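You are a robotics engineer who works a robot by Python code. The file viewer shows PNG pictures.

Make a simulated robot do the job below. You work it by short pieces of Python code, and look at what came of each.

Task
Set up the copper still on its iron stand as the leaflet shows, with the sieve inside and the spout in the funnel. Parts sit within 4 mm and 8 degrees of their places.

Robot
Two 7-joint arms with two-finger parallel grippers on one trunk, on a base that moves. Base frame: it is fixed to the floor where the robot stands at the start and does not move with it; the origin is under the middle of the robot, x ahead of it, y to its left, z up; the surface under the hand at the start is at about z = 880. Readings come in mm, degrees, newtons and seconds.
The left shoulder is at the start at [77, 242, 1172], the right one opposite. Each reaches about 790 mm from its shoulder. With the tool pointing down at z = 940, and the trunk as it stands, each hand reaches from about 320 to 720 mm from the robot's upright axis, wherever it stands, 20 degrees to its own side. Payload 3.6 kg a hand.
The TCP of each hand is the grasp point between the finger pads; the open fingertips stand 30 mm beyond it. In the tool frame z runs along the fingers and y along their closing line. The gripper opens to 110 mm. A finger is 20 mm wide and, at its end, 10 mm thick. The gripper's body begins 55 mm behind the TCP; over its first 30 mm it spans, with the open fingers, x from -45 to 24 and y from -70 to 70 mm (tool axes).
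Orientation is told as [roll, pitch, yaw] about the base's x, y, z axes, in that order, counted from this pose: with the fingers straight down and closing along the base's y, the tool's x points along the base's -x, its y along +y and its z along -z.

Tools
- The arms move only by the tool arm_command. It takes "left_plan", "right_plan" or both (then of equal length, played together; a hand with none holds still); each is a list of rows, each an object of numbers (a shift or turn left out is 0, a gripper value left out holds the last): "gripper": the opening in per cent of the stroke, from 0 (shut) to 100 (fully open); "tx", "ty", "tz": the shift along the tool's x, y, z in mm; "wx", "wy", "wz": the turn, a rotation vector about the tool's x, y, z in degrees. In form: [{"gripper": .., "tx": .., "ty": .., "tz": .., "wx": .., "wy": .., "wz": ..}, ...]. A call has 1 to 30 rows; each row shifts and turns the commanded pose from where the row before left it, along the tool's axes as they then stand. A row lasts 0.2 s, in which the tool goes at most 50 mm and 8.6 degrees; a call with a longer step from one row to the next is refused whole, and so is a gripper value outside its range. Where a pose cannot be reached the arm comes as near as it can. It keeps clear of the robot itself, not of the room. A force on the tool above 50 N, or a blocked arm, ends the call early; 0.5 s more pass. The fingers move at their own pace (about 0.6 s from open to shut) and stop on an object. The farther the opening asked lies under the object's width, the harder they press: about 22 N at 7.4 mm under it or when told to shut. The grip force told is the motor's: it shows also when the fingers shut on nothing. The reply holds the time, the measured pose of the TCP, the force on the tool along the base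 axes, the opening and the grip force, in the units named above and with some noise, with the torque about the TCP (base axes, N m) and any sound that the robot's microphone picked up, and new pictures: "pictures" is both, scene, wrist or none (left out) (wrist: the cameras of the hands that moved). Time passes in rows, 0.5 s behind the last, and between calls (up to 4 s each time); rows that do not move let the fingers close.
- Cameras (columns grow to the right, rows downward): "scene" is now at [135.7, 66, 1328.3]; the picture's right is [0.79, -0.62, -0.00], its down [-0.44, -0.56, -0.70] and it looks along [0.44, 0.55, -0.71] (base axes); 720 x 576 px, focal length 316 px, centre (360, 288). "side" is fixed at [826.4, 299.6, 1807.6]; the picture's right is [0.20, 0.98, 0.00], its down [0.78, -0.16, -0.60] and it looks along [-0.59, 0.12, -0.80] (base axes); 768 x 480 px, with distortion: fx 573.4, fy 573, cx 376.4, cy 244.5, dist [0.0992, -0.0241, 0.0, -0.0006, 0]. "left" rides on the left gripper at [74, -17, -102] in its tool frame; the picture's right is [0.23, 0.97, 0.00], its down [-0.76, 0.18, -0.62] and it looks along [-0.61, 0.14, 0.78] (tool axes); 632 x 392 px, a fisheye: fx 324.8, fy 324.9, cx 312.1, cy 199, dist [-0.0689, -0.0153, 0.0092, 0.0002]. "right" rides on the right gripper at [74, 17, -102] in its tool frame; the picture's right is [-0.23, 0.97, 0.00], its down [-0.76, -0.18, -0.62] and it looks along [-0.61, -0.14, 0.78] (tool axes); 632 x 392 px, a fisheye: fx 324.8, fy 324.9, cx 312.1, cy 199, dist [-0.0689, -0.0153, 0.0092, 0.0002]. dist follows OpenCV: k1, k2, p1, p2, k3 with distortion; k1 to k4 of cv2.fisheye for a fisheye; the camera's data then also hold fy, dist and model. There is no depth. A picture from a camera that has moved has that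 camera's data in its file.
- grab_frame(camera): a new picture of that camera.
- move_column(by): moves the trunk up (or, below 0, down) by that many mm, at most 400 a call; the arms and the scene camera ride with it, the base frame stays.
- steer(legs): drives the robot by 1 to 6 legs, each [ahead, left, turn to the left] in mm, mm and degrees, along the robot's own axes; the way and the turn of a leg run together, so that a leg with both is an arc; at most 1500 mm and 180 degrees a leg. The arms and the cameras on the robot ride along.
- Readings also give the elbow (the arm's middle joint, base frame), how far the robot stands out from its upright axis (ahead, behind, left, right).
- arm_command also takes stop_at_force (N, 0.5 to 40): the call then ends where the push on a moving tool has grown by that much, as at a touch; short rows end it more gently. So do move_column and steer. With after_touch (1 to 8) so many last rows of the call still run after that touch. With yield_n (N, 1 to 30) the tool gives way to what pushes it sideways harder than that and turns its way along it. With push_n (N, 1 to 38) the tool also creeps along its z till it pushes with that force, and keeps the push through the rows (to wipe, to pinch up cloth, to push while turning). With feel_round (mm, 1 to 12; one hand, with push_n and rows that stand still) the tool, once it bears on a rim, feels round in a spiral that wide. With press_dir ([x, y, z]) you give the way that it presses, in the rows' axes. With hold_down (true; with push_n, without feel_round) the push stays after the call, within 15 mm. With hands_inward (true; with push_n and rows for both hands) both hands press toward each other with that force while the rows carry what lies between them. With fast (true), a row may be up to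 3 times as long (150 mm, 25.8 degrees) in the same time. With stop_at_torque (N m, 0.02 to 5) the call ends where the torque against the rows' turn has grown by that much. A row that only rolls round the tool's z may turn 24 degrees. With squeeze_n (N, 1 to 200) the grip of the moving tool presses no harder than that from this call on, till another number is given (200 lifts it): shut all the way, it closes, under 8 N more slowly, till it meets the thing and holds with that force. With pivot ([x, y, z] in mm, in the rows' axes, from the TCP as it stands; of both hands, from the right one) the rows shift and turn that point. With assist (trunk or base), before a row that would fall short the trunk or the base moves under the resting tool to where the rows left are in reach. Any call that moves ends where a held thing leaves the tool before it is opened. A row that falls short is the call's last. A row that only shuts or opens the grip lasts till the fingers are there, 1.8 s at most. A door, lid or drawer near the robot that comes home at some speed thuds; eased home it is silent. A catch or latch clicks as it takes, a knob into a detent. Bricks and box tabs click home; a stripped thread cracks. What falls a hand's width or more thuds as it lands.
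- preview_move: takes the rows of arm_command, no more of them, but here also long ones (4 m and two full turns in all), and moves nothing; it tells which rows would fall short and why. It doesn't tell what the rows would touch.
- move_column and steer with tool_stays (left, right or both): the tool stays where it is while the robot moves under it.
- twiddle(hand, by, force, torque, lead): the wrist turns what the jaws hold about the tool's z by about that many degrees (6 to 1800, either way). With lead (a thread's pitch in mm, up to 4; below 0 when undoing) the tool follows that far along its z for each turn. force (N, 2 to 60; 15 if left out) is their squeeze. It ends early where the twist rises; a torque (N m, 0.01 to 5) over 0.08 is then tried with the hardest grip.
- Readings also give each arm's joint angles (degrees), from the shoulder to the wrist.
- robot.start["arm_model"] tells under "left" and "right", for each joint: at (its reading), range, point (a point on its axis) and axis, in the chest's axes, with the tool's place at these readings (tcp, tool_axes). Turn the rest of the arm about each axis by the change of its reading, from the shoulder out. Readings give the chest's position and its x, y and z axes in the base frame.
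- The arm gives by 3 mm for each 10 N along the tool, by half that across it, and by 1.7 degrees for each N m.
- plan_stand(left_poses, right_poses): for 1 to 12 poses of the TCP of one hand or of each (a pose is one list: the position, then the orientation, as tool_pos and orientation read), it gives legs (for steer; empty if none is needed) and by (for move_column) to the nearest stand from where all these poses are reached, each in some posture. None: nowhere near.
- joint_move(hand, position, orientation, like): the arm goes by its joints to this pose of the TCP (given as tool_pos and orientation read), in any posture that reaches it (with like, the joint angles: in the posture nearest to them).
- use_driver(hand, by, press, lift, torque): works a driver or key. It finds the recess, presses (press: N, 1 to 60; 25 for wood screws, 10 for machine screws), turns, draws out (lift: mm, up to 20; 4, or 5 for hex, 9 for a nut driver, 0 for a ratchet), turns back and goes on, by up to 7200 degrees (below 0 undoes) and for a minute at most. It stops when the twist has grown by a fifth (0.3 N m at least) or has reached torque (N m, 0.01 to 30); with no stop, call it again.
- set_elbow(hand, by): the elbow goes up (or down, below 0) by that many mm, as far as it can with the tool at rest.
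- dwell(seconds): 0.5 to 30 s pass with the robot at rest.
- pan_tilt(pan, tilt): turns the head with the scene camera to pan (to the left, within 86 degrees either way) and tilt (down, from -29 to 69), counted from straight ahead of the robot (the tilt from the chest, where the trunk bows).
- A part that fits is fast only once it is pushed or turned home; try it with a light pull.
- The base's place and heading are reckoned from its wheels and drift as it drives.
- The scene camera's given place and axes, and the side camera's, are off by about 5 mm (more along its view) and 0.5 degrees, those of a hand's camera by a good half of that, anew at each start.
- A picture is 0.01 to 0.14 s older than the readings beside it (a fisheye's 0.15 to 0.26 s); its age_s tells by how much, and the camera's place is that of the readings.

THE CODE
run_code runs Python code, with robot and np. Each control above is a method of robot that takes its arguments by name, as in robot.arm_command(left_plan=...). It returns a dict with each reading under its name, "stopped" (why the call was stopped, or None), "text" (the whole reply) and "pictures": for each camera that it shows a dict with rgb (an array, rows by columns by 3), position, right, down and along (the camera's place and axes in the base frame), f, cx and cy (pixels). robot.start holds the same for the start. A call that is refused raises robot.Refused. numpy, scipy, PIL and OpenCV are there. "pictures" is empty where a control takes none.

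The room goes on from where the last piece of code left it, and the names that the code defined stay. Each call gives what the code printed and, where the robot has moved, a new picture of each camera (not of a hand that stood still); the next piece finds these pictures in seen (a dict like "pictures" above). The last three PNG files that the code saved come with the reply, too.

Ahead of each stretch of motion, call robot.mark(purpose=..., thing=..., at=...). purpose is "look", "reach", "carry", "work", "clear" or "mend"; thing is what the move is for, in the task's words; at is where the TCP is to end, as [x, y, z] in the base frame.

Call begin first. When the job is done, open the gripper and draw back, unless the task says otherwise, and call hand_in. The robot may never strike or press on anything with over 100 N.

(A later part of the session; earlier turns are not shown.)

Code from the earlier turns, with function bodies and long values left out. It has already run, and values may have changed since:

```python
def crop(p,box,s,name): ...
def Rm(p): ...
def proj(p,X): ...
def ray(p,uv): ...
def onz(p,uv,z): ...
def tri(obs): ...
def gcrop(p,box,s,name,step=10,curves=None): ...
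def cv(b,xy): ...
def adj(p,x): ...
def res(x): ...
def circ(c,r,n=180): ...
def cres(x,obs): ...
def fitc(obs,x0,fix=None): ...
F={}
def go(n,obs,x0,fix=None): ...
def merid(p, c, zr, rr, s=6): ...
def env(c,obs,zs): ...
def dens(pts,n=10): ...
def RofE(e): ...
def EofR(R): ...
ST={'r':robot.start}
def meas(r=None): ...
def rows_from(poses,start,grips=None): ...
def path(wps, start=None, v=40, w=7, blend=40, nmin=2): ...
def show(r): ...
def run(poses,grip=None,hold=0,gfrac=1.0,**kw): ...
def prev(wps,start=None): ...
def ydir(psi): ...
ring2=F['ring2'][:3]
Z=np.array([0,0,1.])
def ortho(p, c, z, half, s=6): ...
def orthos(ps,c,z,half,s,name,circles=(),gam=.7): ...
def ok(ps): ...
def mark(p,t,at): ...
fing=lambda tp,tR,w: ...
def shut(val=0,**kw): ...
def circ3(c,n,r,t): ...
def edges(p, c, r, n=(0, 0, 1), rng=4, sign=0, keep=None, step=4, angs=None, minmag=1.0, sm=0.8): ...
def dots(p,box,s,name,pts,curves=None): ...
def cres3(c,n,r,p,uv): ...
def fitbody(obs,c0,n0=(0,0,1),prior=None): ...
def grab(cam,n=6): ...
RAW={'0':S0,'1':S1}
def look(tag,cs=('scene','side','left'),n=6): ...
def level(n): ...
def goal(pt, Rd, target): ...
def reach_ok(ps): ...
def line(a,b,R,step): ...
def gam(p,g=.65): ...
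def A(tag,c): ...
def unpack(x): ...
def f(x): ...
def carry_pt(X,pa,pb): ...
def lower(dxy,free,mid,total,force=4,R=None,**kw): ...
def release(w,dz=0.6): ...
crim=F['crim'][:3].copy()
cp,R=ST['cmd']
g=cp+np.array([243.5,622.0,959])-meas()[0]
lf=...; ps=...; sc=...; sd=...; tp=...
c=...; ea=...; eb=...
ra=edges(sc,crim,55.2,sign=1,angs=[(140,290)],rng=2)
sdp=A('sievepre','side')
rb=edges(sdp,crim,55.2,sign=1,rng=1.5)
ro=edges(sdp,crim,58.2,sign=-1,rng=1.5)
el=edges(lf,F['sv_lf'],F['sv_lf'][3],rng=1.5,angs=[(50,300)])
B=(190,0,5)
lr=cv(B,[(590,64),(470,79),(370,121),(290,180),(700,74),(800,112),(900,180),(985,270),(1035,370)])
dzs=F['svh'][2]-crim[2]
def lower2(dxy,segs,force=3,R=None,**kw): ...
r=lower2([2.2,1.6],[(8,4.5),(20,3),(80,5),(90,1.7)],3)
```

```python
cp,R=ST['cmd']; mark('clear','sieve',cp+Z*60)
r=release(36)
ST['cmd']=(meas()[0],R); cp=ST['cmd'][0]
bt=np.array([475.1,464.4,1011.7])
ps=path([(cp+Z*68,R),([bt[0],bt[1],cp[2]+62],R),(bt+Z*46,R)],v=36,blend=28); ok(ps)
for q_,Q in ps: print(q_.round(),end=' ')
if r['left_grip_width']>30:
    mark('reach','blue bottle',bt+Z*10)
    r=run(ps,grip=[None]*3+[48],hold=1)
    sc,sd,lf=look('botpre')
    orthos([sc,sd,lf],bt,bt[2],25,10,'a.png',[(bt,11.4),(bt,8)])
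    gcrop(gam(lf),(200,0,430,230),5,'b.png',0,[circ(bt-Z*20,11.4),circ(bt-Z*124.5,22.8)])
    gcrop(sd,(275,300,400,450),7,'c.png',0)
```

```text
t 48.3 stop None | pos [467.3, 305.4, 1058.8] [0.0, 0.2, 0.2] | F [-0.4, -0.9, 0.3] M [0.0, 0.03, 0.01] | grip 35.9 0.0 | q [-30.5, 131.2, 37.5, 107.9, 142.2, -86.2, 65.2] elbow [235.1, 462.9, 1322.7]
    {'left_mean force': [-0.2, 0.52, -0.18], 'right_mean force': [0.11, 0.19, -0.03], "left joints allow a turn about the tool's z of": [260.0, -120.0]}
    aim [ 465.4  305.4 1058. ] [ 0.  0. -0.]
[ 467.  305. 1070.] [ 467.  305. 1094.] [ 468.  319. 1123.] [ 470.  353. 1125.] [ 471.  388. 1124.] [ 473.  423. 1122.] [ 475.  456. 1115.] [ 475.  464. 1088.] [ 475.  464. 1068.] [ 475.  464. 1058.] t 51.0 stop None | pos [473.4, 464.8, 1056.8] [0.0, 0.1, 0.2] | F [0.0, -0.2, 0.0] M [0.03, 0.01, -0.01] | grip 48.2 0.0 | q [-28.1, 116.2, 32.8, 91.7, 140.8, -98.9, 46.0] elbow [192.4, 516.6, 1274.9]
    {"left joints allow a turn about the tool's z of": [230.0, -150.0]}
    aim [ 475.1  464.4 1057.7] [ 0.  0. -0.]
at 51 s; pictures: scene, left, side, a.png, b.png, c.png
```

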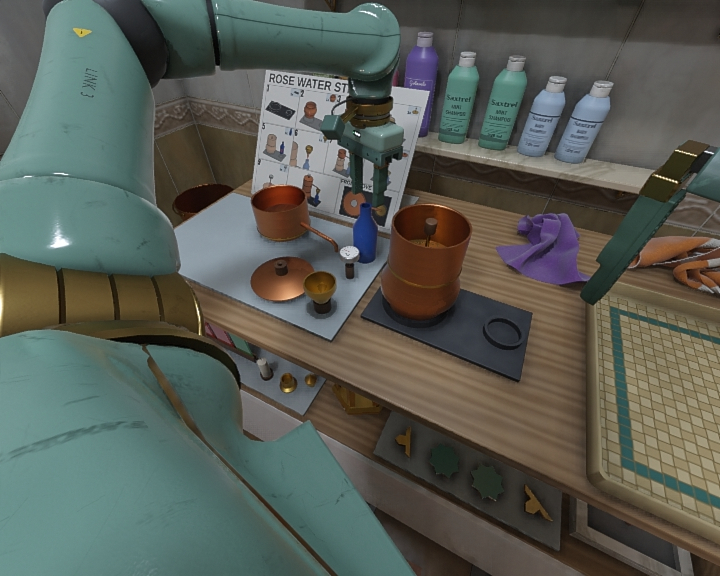

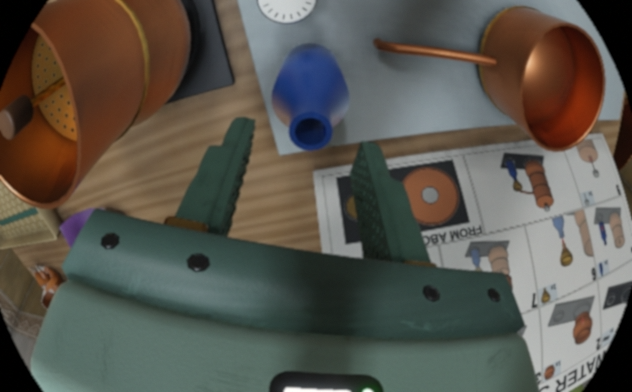

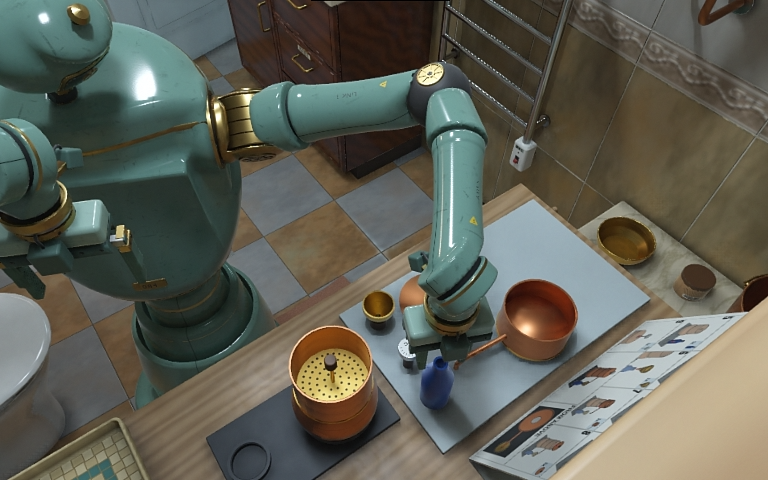

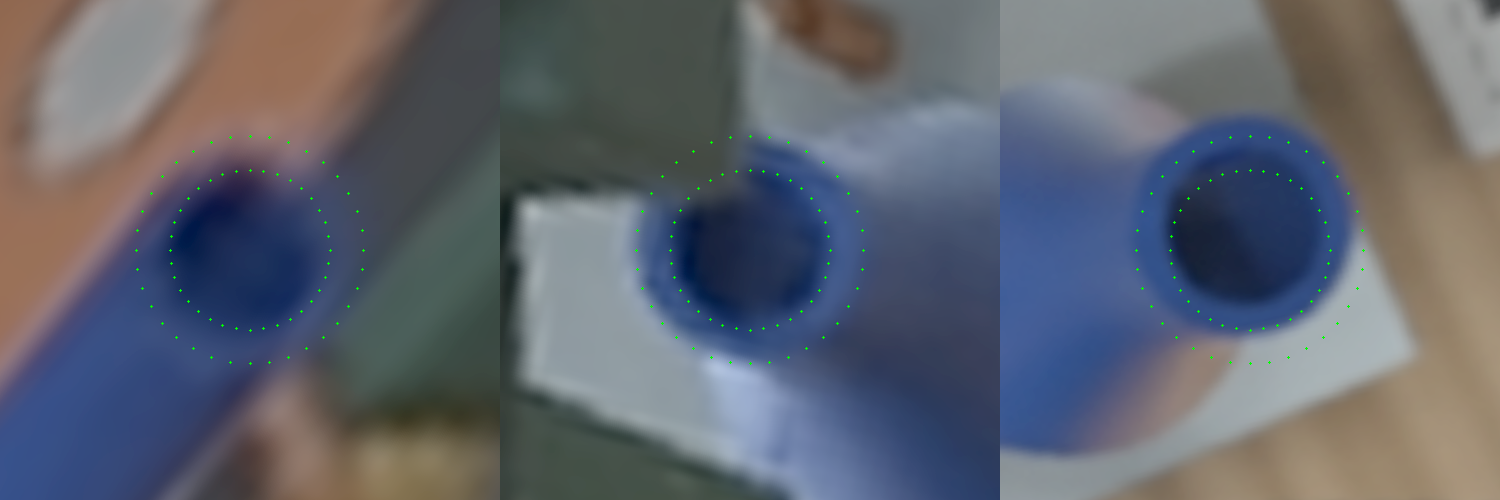

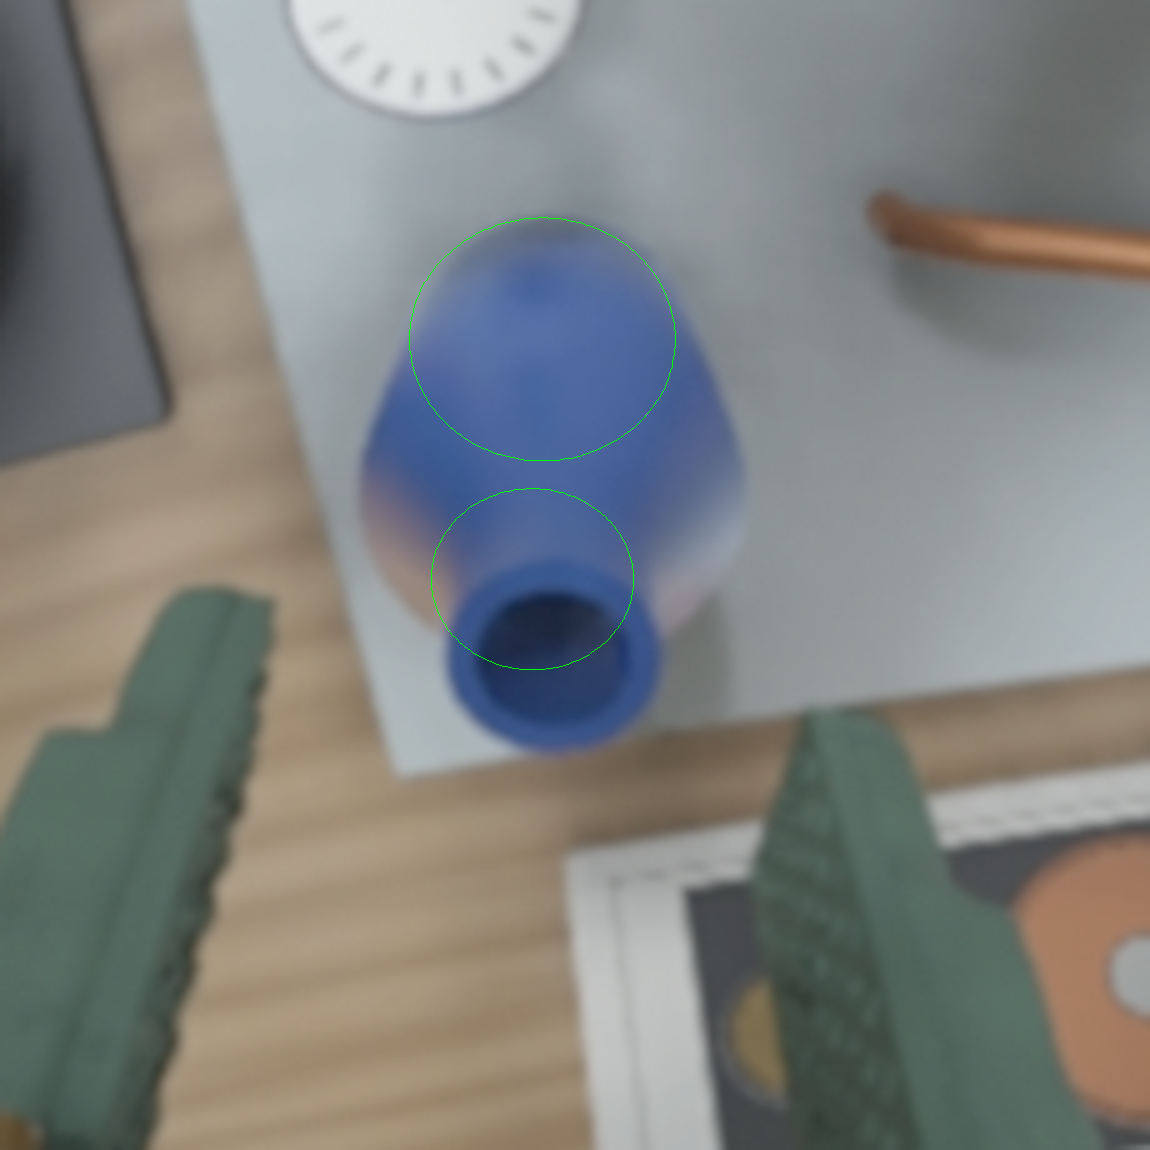

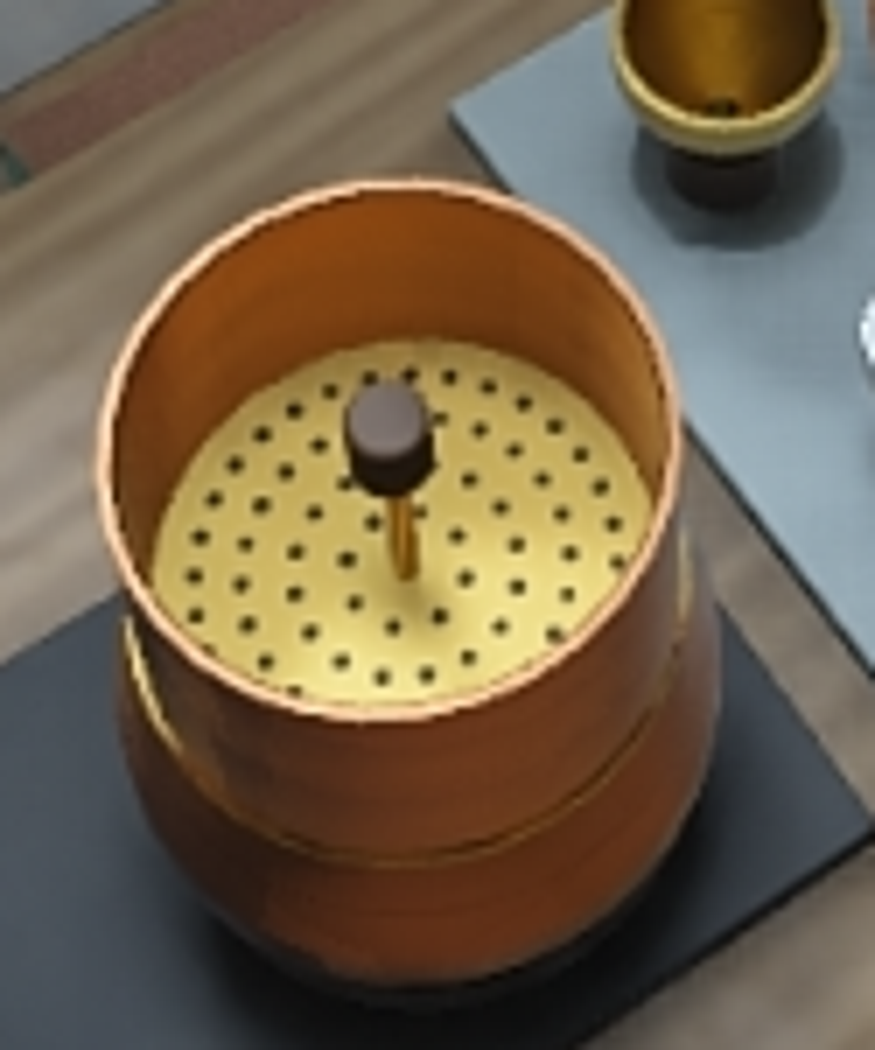

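```python
cp,R=ST['cmd']; g=cp+np.array([474.7,466.3,1021])-meas()[0]
ps=path([(g,R)],v=20); ok(ps); r=run(ps,grip=[48,44,38,33])
r=shut(0)
if 18<r['left_grip_width']<27:
    off=g-meas()[0]; hb=meas()[0][2]-887.3
    t=np.array([523.5,162.0,903+hb+13])+off
    ps=path([(g+Z*50,R),([570,392,1075],R),([603,292,1075],R),([t[0]+12,t[1]+12,1075],R),(t,R)],v=36,blend=45)
    for q_,Q in ps: print((q_-Z*hb).round(),round(np.linalg.norm(q_[:2]-crim[:2])),end=' ')
    ok(ps); mark('carry','blue bottle',t-Z*25); r=run(ps,hold=2)
    sc,sd,lf=look('bothover'); tp=meas()[0]
    cs=[circ(tp-Z*hb,22.8),circ(ring2,26.8)]
    gcrop(sc,(470,240,570,360),8,'a.png',0,cs); gcrop(sd,(195,380,295,480),9,'b.png',0,cs); gcrop(gam(lf),(230,20,400,230),5,'c.png',0,cs)
```

```text
t 52.2 stop None | pos [476.4, 464.7, 1020.5] [-0.1, 0.2, 0.3] | F [-0.3, 0.1, -1.0] M [0.02, -0.01, 0.02] | grip 32.9 0.1 | q [-32.5, 115.6, 32.4, 92.2, 136.5, -92.9, 43.8] elbow [194.2, 516.3, 1265.9]
    {"left joints allow a turn about the tool's z of": [230.0, -160.0]}
    aim [ 476.4  465.9 1021.9] [ 0.  0. -0.]
t 52.8 stop None | pos [474.9, 465.8, 1021.8] [-0.1, 0.2, 0.3] | F [0.3, 0.5, 0.1] M [0.0, -0.01, 0.03] | grip 21.9 21.6 | q [-32.3, 115.5, 32.4, 92.4, 136.5, -93.1, 43.9] elbow [194.8, 516.5, 1262.6]
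    {'left_mean force': [-0.26, -0.09, 0.15], 'right_mean force': [-0.17, -0.25, -0.16], "left joints allow a turn about the tool's z of": [230.0, -160.0]}
[476. 466. 899.] 163 [478. 464. 923.] 161 [502. 445. 938.] 147 [530. 423. 939.] 136 [556. 399. 940.] 132 [576. 370. 940.] 129 [588. 337. 940.] 127 [594. 302. 940.] 129 [588. 267. 940.] 128 [571. 236. 940.] 126 [554. 205. 940.] 133 [539. 179. 936.] 145 [529. 166. 924.] 152 [525. 162. 916.] 154 t 56.2 stop None | pos [521.4, 162.4, 1049.3] [-0.1, 0.2, 0.3] | F [-0.7, -0.1, -1.2] M [0.01, 0.0, 0.0] | grip 21.9 21.9 | q [-63.2, 146.7, 77.8, 92.6, 137.9, -105.5, 90.9] elbow [343.2, 388.1, 1247.2]
    {'left_mean force': [-0.22, -0.09, -1.18], 'right_mean force': [-0.26, 0.02, 0.32], "left joints allow a turn about the tool's z of": [260.0, -80.0]}
    aim [ 525.   162.1 1050.6] [ 0.  0. -0.]
at 56 s; pictures: scene, left, side, a.png, b.png, c.png
```

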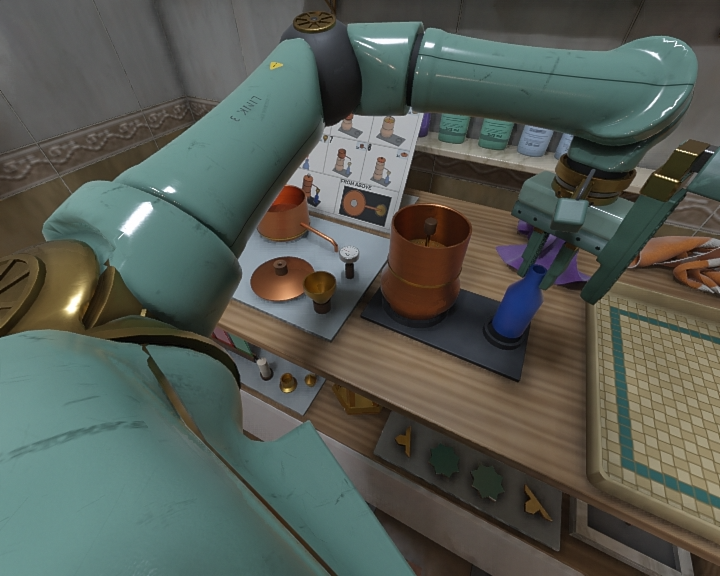

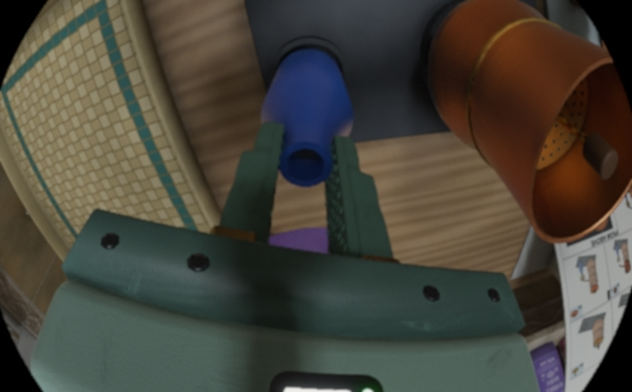

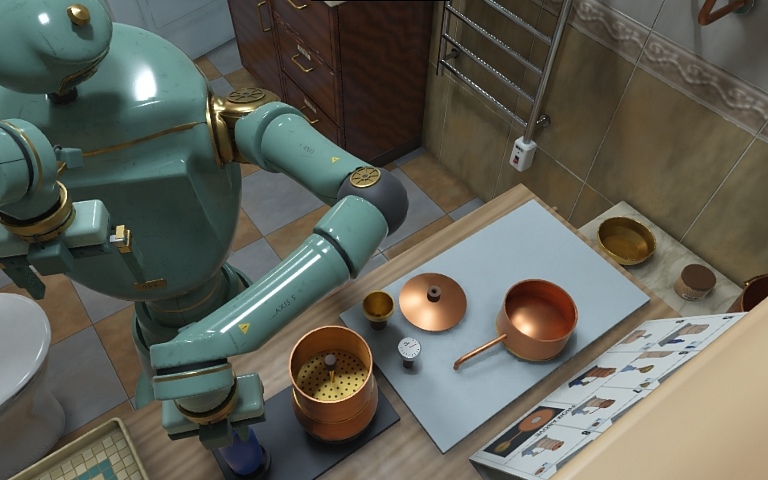

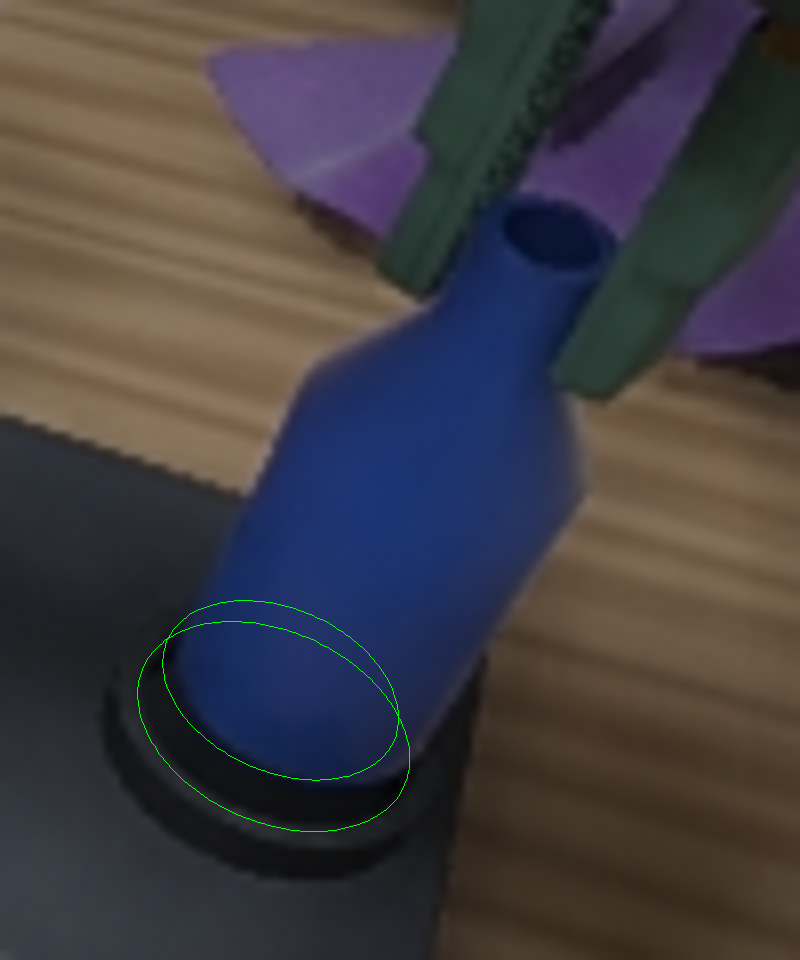

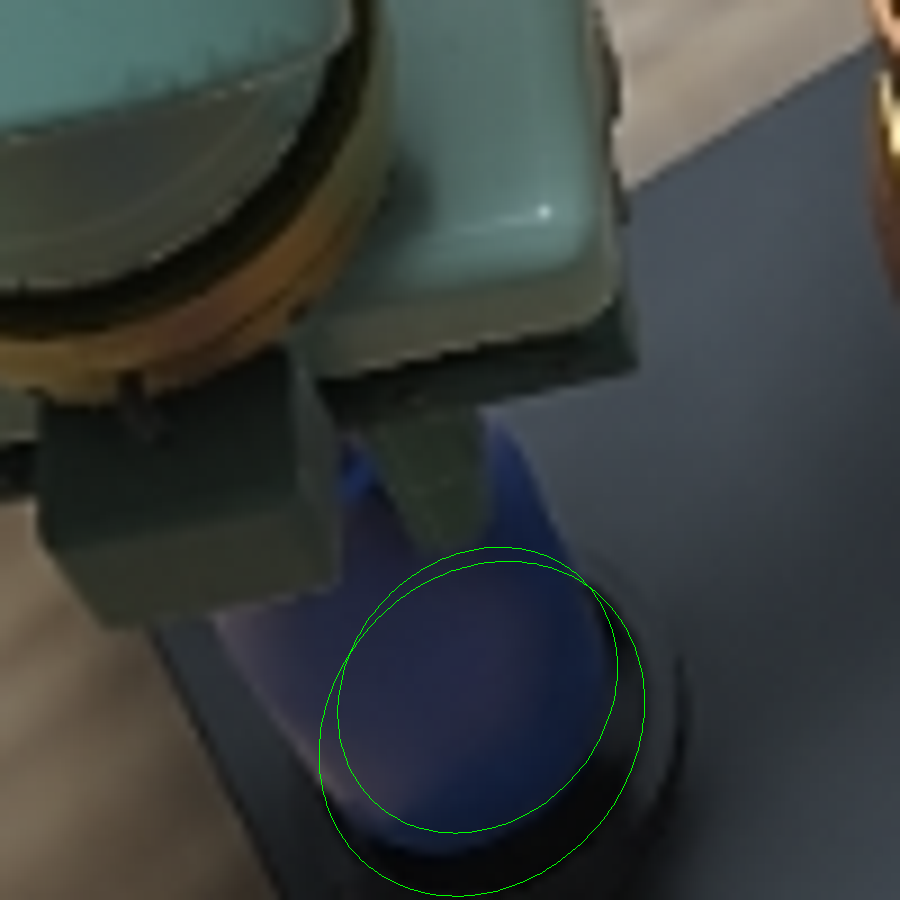

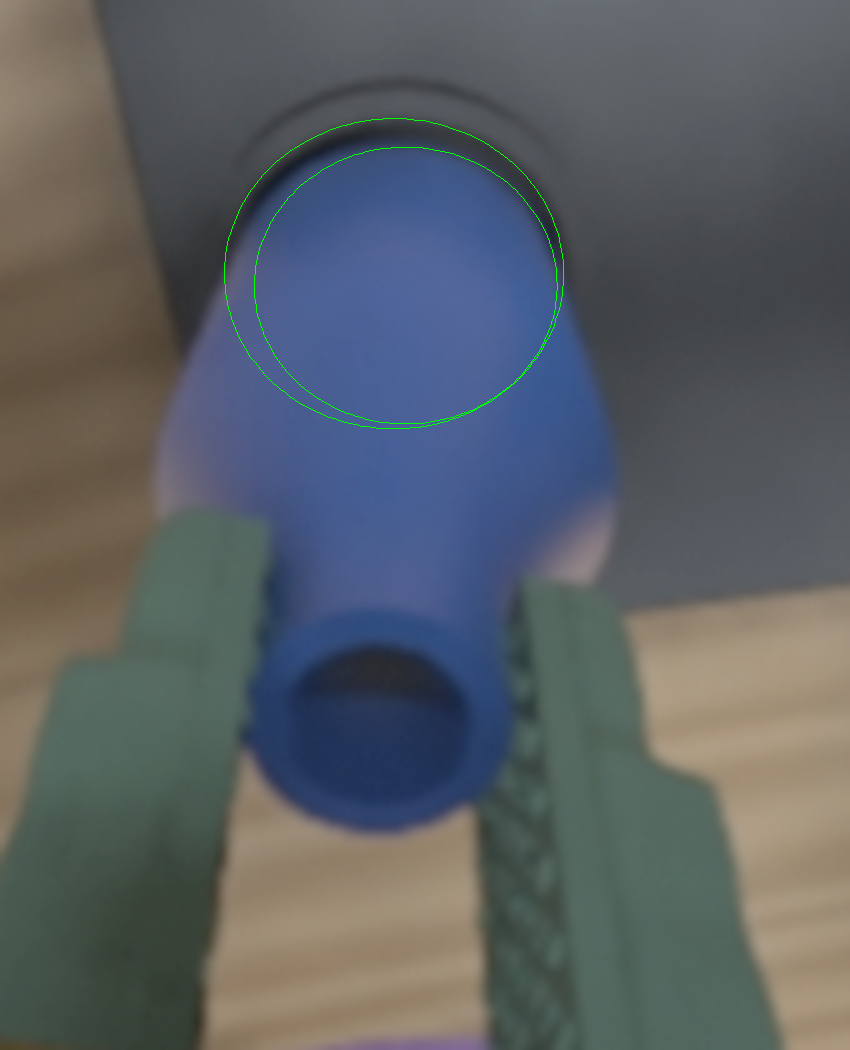

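```python
o=[(sc,cv((470,240,8),[(178,670),(195,715),(240,762),(320,788),(390,773),(415,745)])),(sd,cv((195,380,9),[(330,805),(375,843),(440,855),(520,825),(575,765),(603,690)])),(lf,cv((230,20,5),[(250,225),(300,170),(390,143),(480,168),(535,220)]))]
go('bb',o,[*(tp-Z*hb),23]); go('bb',o,[*(tp-Z*hb),23],fix=[2]); go('bb2',o[:2],[*(tp-Z*hb),23],fix=[2])
d=F['ring2b'][:2]-(F['bb'][:2]+F['bb2'][:2])/2; print(d); assert np.linalg.norm(d)<3
r=lower2(d,[(8,4.5),(19,4),(30,1.7)],3)
```

```text
bb [522.6 160.1 916.3  24.2] 0.59
bb [522.6 160.  914.8  23.9] 0.65
bb2 [523.2 159.  914.8  23.5] 0.33
[0.62821446 1.53313192]
t 59.1 stop stopped in row 12 (left hand): the force on the tool changed by as much as was asked; the commanded pose now lies on the row's line, as far along as the tool got | pos [523.0, 162.9, 1022.9] [-0.1, 0.2, 0.3] | F [-0.9, -0.2, -1.6] M [-0.03, -0.01, 0.0] | grip 21.9 21.7 | q [-65.4, 146.5, 76.5, 93.2, 134.3, -102.0, 89.4] elbow [344.5, 391.5, 1237.4]
    {"left joints allow a turn about the tool's z of": [260.0, -80.0], 'stopped in row 12 (left hand)': "the force on the tool changed by as much as was asked; the commanded pose now lies on the row's line, as far along as the tool got"}
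    aim [ 525.6  163.6 1020.6] [ 0.  0. -0.]
sank 26.4
at 59 s; pictures: scene, left, side
```

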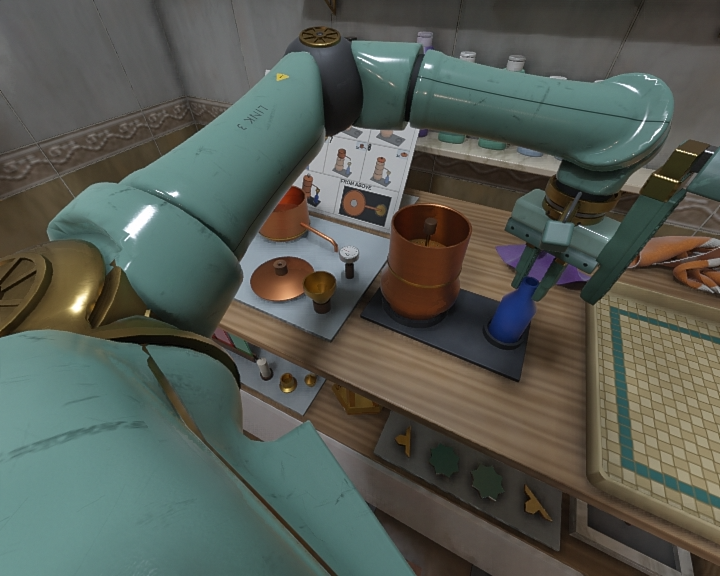

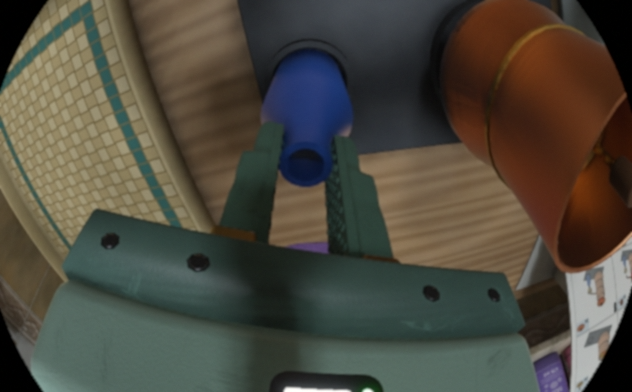

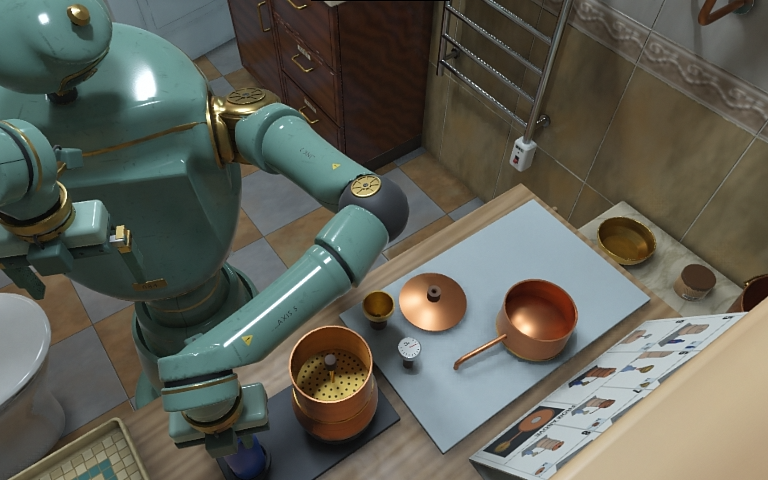

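```python
cp,R=ST['cmd']; mark('clear','blue bottle',cp+Z*60)
r=release(42)
ST['cmd']=(meas()[0],R); cp=ST['cmd'][0]
fn=np.array([323.1,400.8,953.])
ps=path([(cp+Z*112,R),([fn[0]+12,fn[1]-12,1125],R),(fn+Z*85,R),(fn+Z*46,R)],v=44,blend=45); ok(ps)
for q_,Q in ps: print(q_.round(),round(np.linalg.norm(q_[:2]-crim[:2])),end=' ')
if r['left_grip_width']>35:
    mark('reach','funnel',fn+Z*10)
    r=run(ps,grip=[None]*4+[60,82],hold=2)
    sc,sd,lf=look('funpre')
    orthos([sc,sd,lf],fn,fn[2],40,6.5,'a.png',[(fn,28.7)])
    bm=np.array([523.5,161,1015.])
    orthos([sc,sd],bm,bm[2],25,10,'b.png',[(bm,11.2),(bm,8)])
    gcrop(gam(A('sievepre','left')),(15,110,100,210),10,'c.png',0)
```

```text
t 60.1 stop None | pos [524.9, 163.6, 1023.6] [-0.1, 0.2, 0.3] | F [-0.4, 0.0, -0.3] M [-0.02, 0.02, 0.01] | grip 41.5 0.1 | q [-65.5, 146.4, 76.4, 93.2, 134.2, -101.9, 89.3] elbow [342.5, 393.6, 1235.2]
    {'left_mean force': [0.06, -0.08, 0.07], 'right_mean force': [-0.17, -0.23, -0.66], "left joints allow a turn about the tool's z of": [260.0, -80.0]}
    aim [ 525.6  163.6 1023.6] [ 0.  0. -0.]
[ 525.  164. 1038.] 152 [ 525.  164. 1067.] 152 [ 523.  166. 1109.] 150 [ 503.  190. 1134.] 120 [ 475.  223. 1133.] 81 [ 447.  256. 1131.] 51 [ 419.  289. 1130.] 48 [ 392.  322. 1128.] 76 [ 364.  354. 1127.] 113 [ 339.  384. 1111.] 150 [ 328.  396. 1072.] 166 [ 324.  400. 1036.] 171 [ 323.  401. 1011.] 172 [323. 401. 999.] 172 t 63.4 stop None | pos [320.3, 401.8, 999.9] [0.1, 0.2, 0.3] | F [-0.1, 0.1, 0.0] M [-0.04, 0.02, -0.01] | grip 82.2 0.1 | q [-36.6, 83.0, 53.6, 133.6, 134.1, -122.7, 81.0] elbow [81.8, 552.0, 1146.3]
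    {'left_mean force': [0.49, 0.15, -0.1], 'right_mean force': [-0.36, -0.1, -0.04], "left joints allow a turn about the tool's z of": [280.0, -90.0]}
    aim [323.1 400.8 999. ] [ 0.  0. -0.]
at 63 s; pictures: scene, left, side, a.png, b.png, c.png
```

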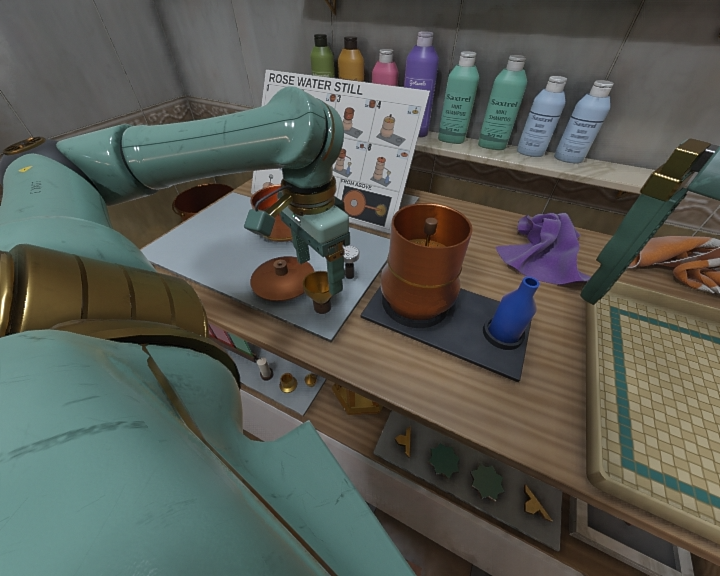

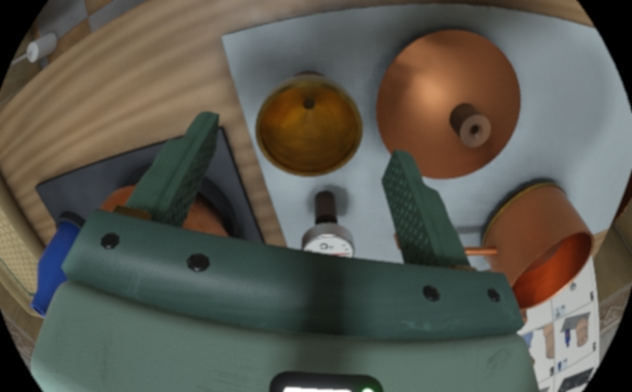

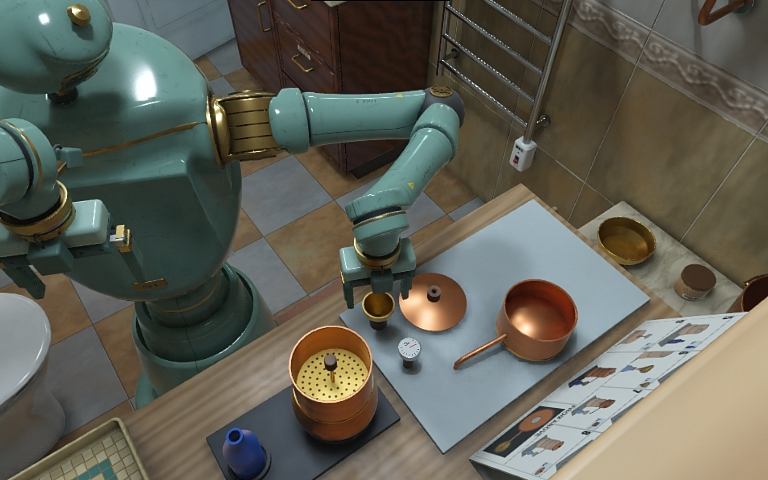

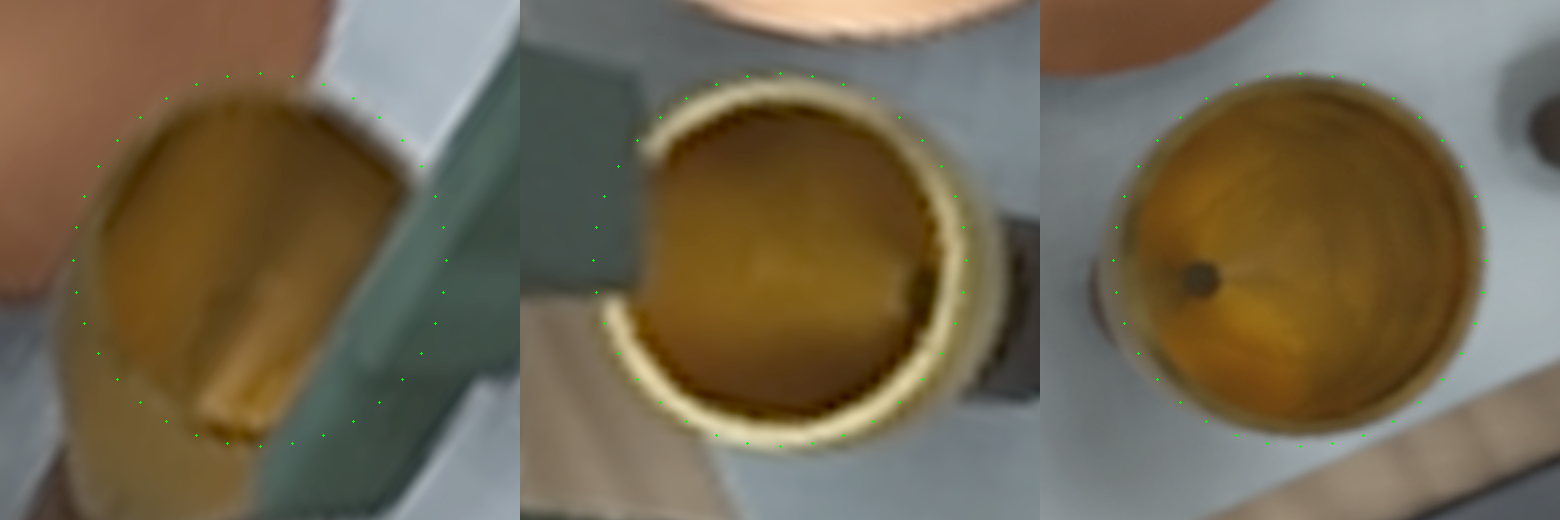

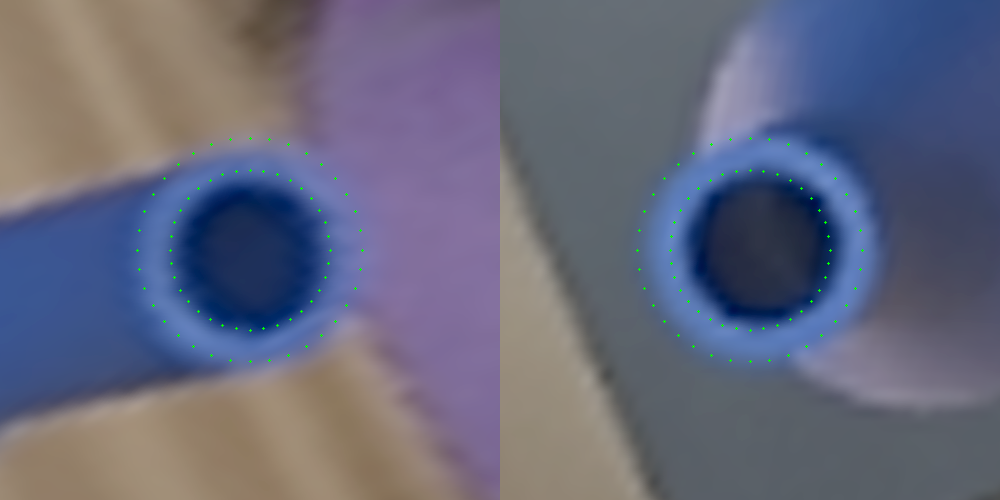

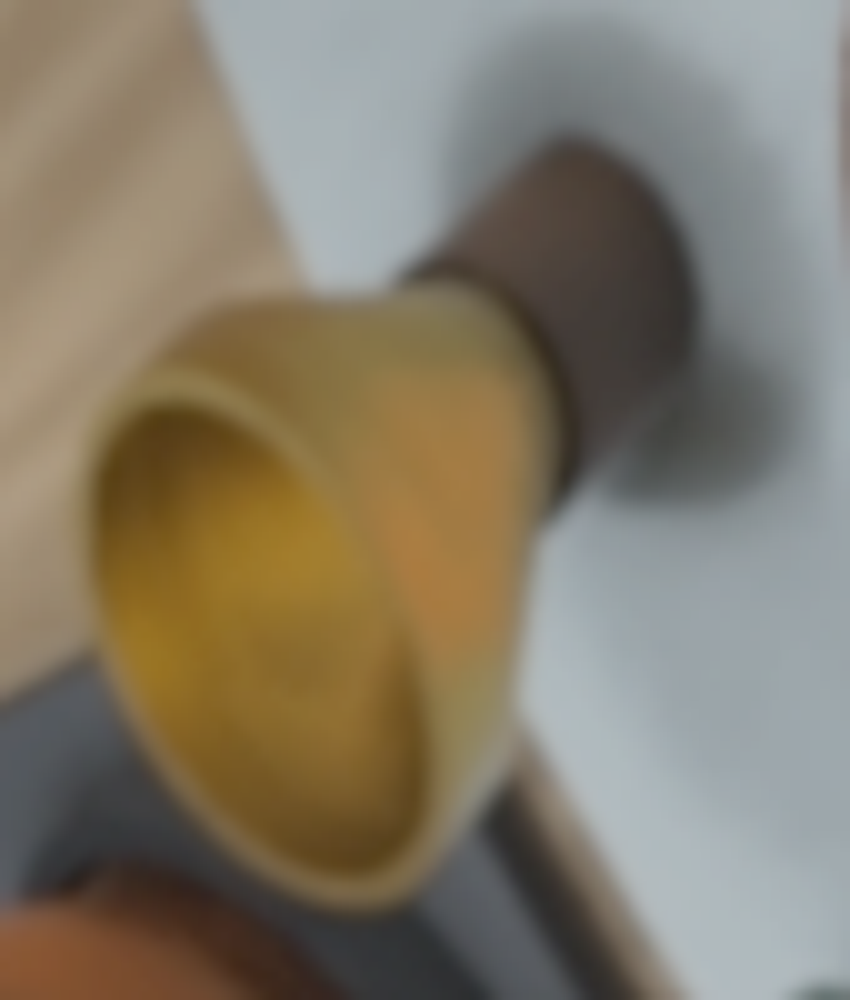

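```python
RAW['bottle_ref']=RAW['funpre']
cp,R=ST['cmd']; g=cp+np.array([323.3,402.2,962])-meas()[0]
ps=path([(g,R)],v=20); ok(ps); r=run(ps,grip=[82,78,72,67])
r=shut(0,squeeze_n=14)
if 50<r['left_grip_width']<61:
    mark('carry','funnel',[524,161,1066])
    ps=path([(g+Z*50,R)],v=22); r=run(ps)
    sc,sd,lf=look('funlift')
    gcrop(gam(sc),(280,230,370,330),9,'a.png',0); gcrop(gam(sd),(335,250,425,345),9,'b.png',0)
```

```text
t 64.9 stop None | pos [322.9, 401.3, 961.8] [0.1, 0.2, 0.2] | F [-0.3, 0.2, 0.2] M [0.03, 0.0, -0.03] | grip 67.0 0.1 | q [-43.0, 83.7, 50.8, 132.8, 122.6, -111.9, 74.6] elbow [77.9, 549.7, 1146.0]
    {"left joints allow a turn about the tool's z of": [280.0, -100.0]}
    aim [326.1 401.2 961.1] [ 0.  0. -0.]
t 65.7 stop None | pos [322.9, 401.8, 961.8] [0.2, 0.2, 0.2] | F [0.4, 1.9, -0.1] M [0.09, -0.01, -0.01] | grip 54.3 12.5 | q [-43.0, 83.6, 50.8, 132.8, 122.6, -112.0, 74.6] elbow [79.7, 554.4, 1146.4]
    {'left_mean force': [0.15, 0.44, 0.1], 'right_mean force': [0.09, 0.14, 0.09], "left joints allow a turn about the tool's z of": [280.0, -100.0]}
t 67.0 stop None | pos [325.9, 402.3, 1012.7] [0.1, 0.2, 0.3] | F [-0.4, 0.3, 0.4] M [0.04, 0.03, 0.01] | grip 54.3 12.6 | q [-39.2, 84.8, 57.9, 132.2, 136.8, -123.6, 81.6] elbow [85.2, 557.9, 1155.3]
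    {"left joints allow a turn about the tool's z of": [280.0, -90.0]}
    aim [ 326.1  401.2 1011.1] [ 0.  0. -0.]
at 67 s; pictures: scene, left, side, a.png, b.png
```

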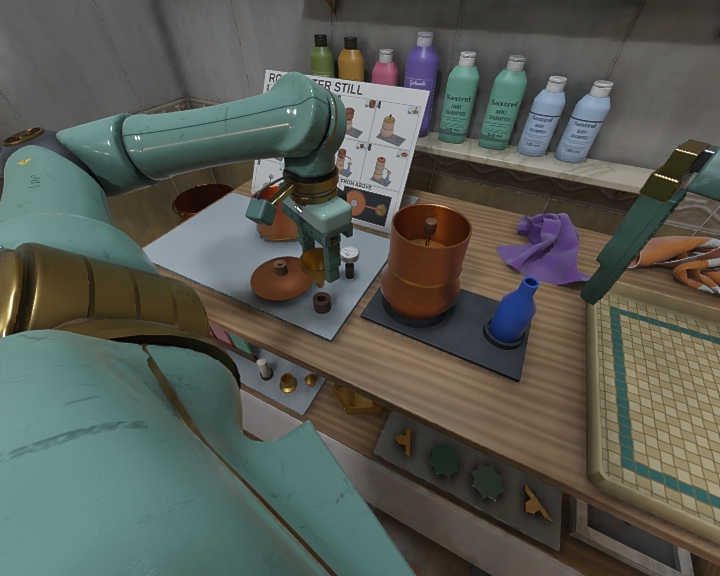

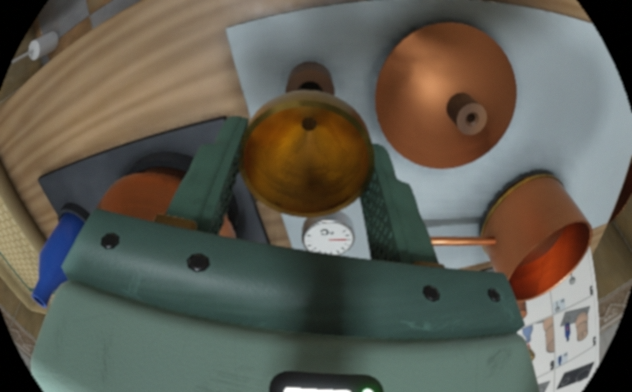

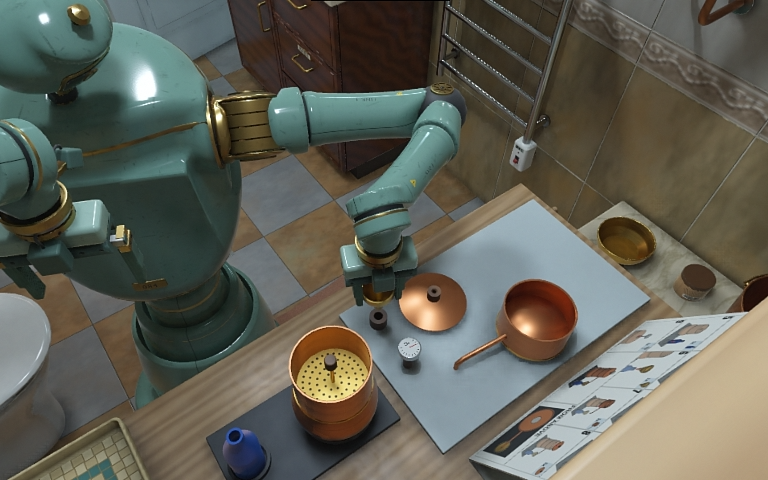

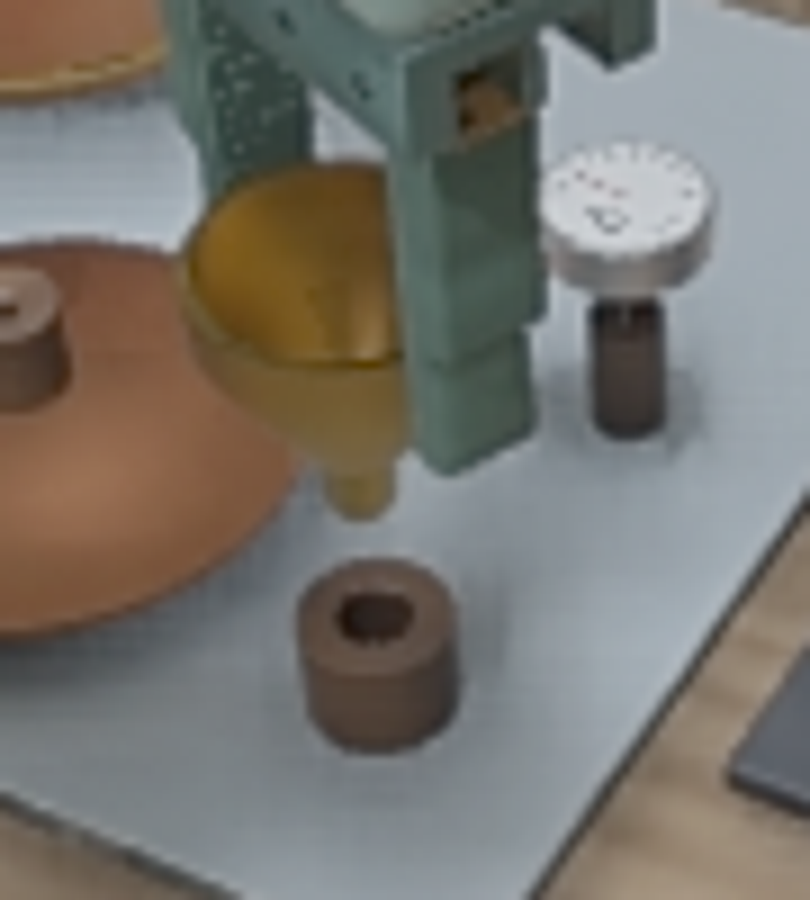

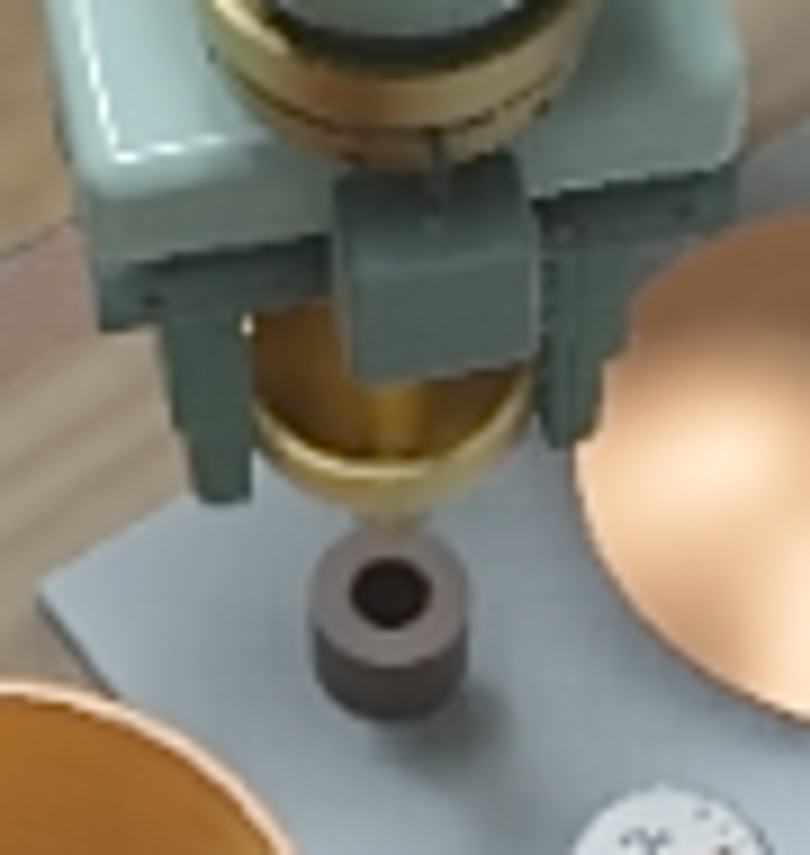

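```python
tp,tR=meas()
c=tp+[0.5,-0.8,-9]
for it in range(2):
    el=edges(lf,c,27.8,rng=4 if it==0 else 2,angs=[(-70,70)]); ei=edges(lf,c,24.6,rng=3,sign=1,angs=[(120,240)])
    go('fo',[(lf,el)],[*c,27.8],fix=[2]); c=F['fo'][:3]
print(c-tp)
bs,bd=A('bottle_ref','scene'),A('bottle_ref','side'); c=np.array([524.3,160.6,1014.5])
go('bm',[(bs,edges(bs,c,7.7,sign=1,rng=1.5,step=10)),(bd,edges(bd,c,7.7,sign=1,rng=1.5,step=10))],[*c,7.7]); bm=F['bm'][:3].copy()
print(tri([(sc,cv((280,230,9),(361,497))),(sd,cv((335,250,9),(391,505)))]),tp)
cp,R=ST['cmd']; t=np.array([bm[0]+0.3,bm[1]+1.3,bm[2]+74+11])
ps=path([([cp[0]+6,cp[1]-12,1150],R),([t[0]-12,t[1]+14,1165],R),(t+Z*28,R),(t,R)],v=42,blend=50); ok(ps)
for q_,Q in ps: print((q_-Z*74).round(),round(np.linalg.norm(q_[:2]-crim[:2])),end=' ')
r=run(ps,hold=2)
sc,sd,lf=look('funhover'); tp=meas()[0]
cs=[circ(tp-Z*74,6.5),circ(bm,7.7)]
gcrop(gam(sc),(505,215,595,305),11,'a.png',0); gcrop(gam(sd),(175,380,275,480),9,'b.png',0,cs); gcrop(gam(lf),(230,10,400,230),5,'c.png',0,cs+[circ(ring2,26.8)])
```

```text
fo [ 321.4  403.  1003.7   31.6] 2.56
fo [ 324.2  402.8 1003.7   25.7] 0.8
[-1.65545696  0.48913233 -9.        ]
bm [ 524.7  160.8 1014.3    7.5] 0.2
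(array([323.20049575, 399.92649224, 946.18599884]), [array([-0.2, -0.1]), array([-0.1,  0.2])]) [ 325.9  402.3 1012.7]
Traceback (most recent call last):
  File "code39", line 12, in <module>
    ps=path([([cp[0]+6,cp[1]-12,1150],R),([t[0]-12,t[1]+14,1165],R),(t+Z*28,R),(t,R)],v=42,blend=50); ok(ps)
                                                                                                      ~~^^^^
  File "code12", line 4, in ok
    if 'every row' not in t: raise Exception(t)
                             ^^^^^^^^^^^^^^^^^^
Exception: left hand would fall short: row 12 (row 12: joint 2 at its end (1 is at the shoulder); short by 11.0 mm and 0.0 degrees; another posture of the arm reaches the last pose; with assist the robot looks for a place from which the rows are in reach)
at 67 s; pictures: scene, side
```

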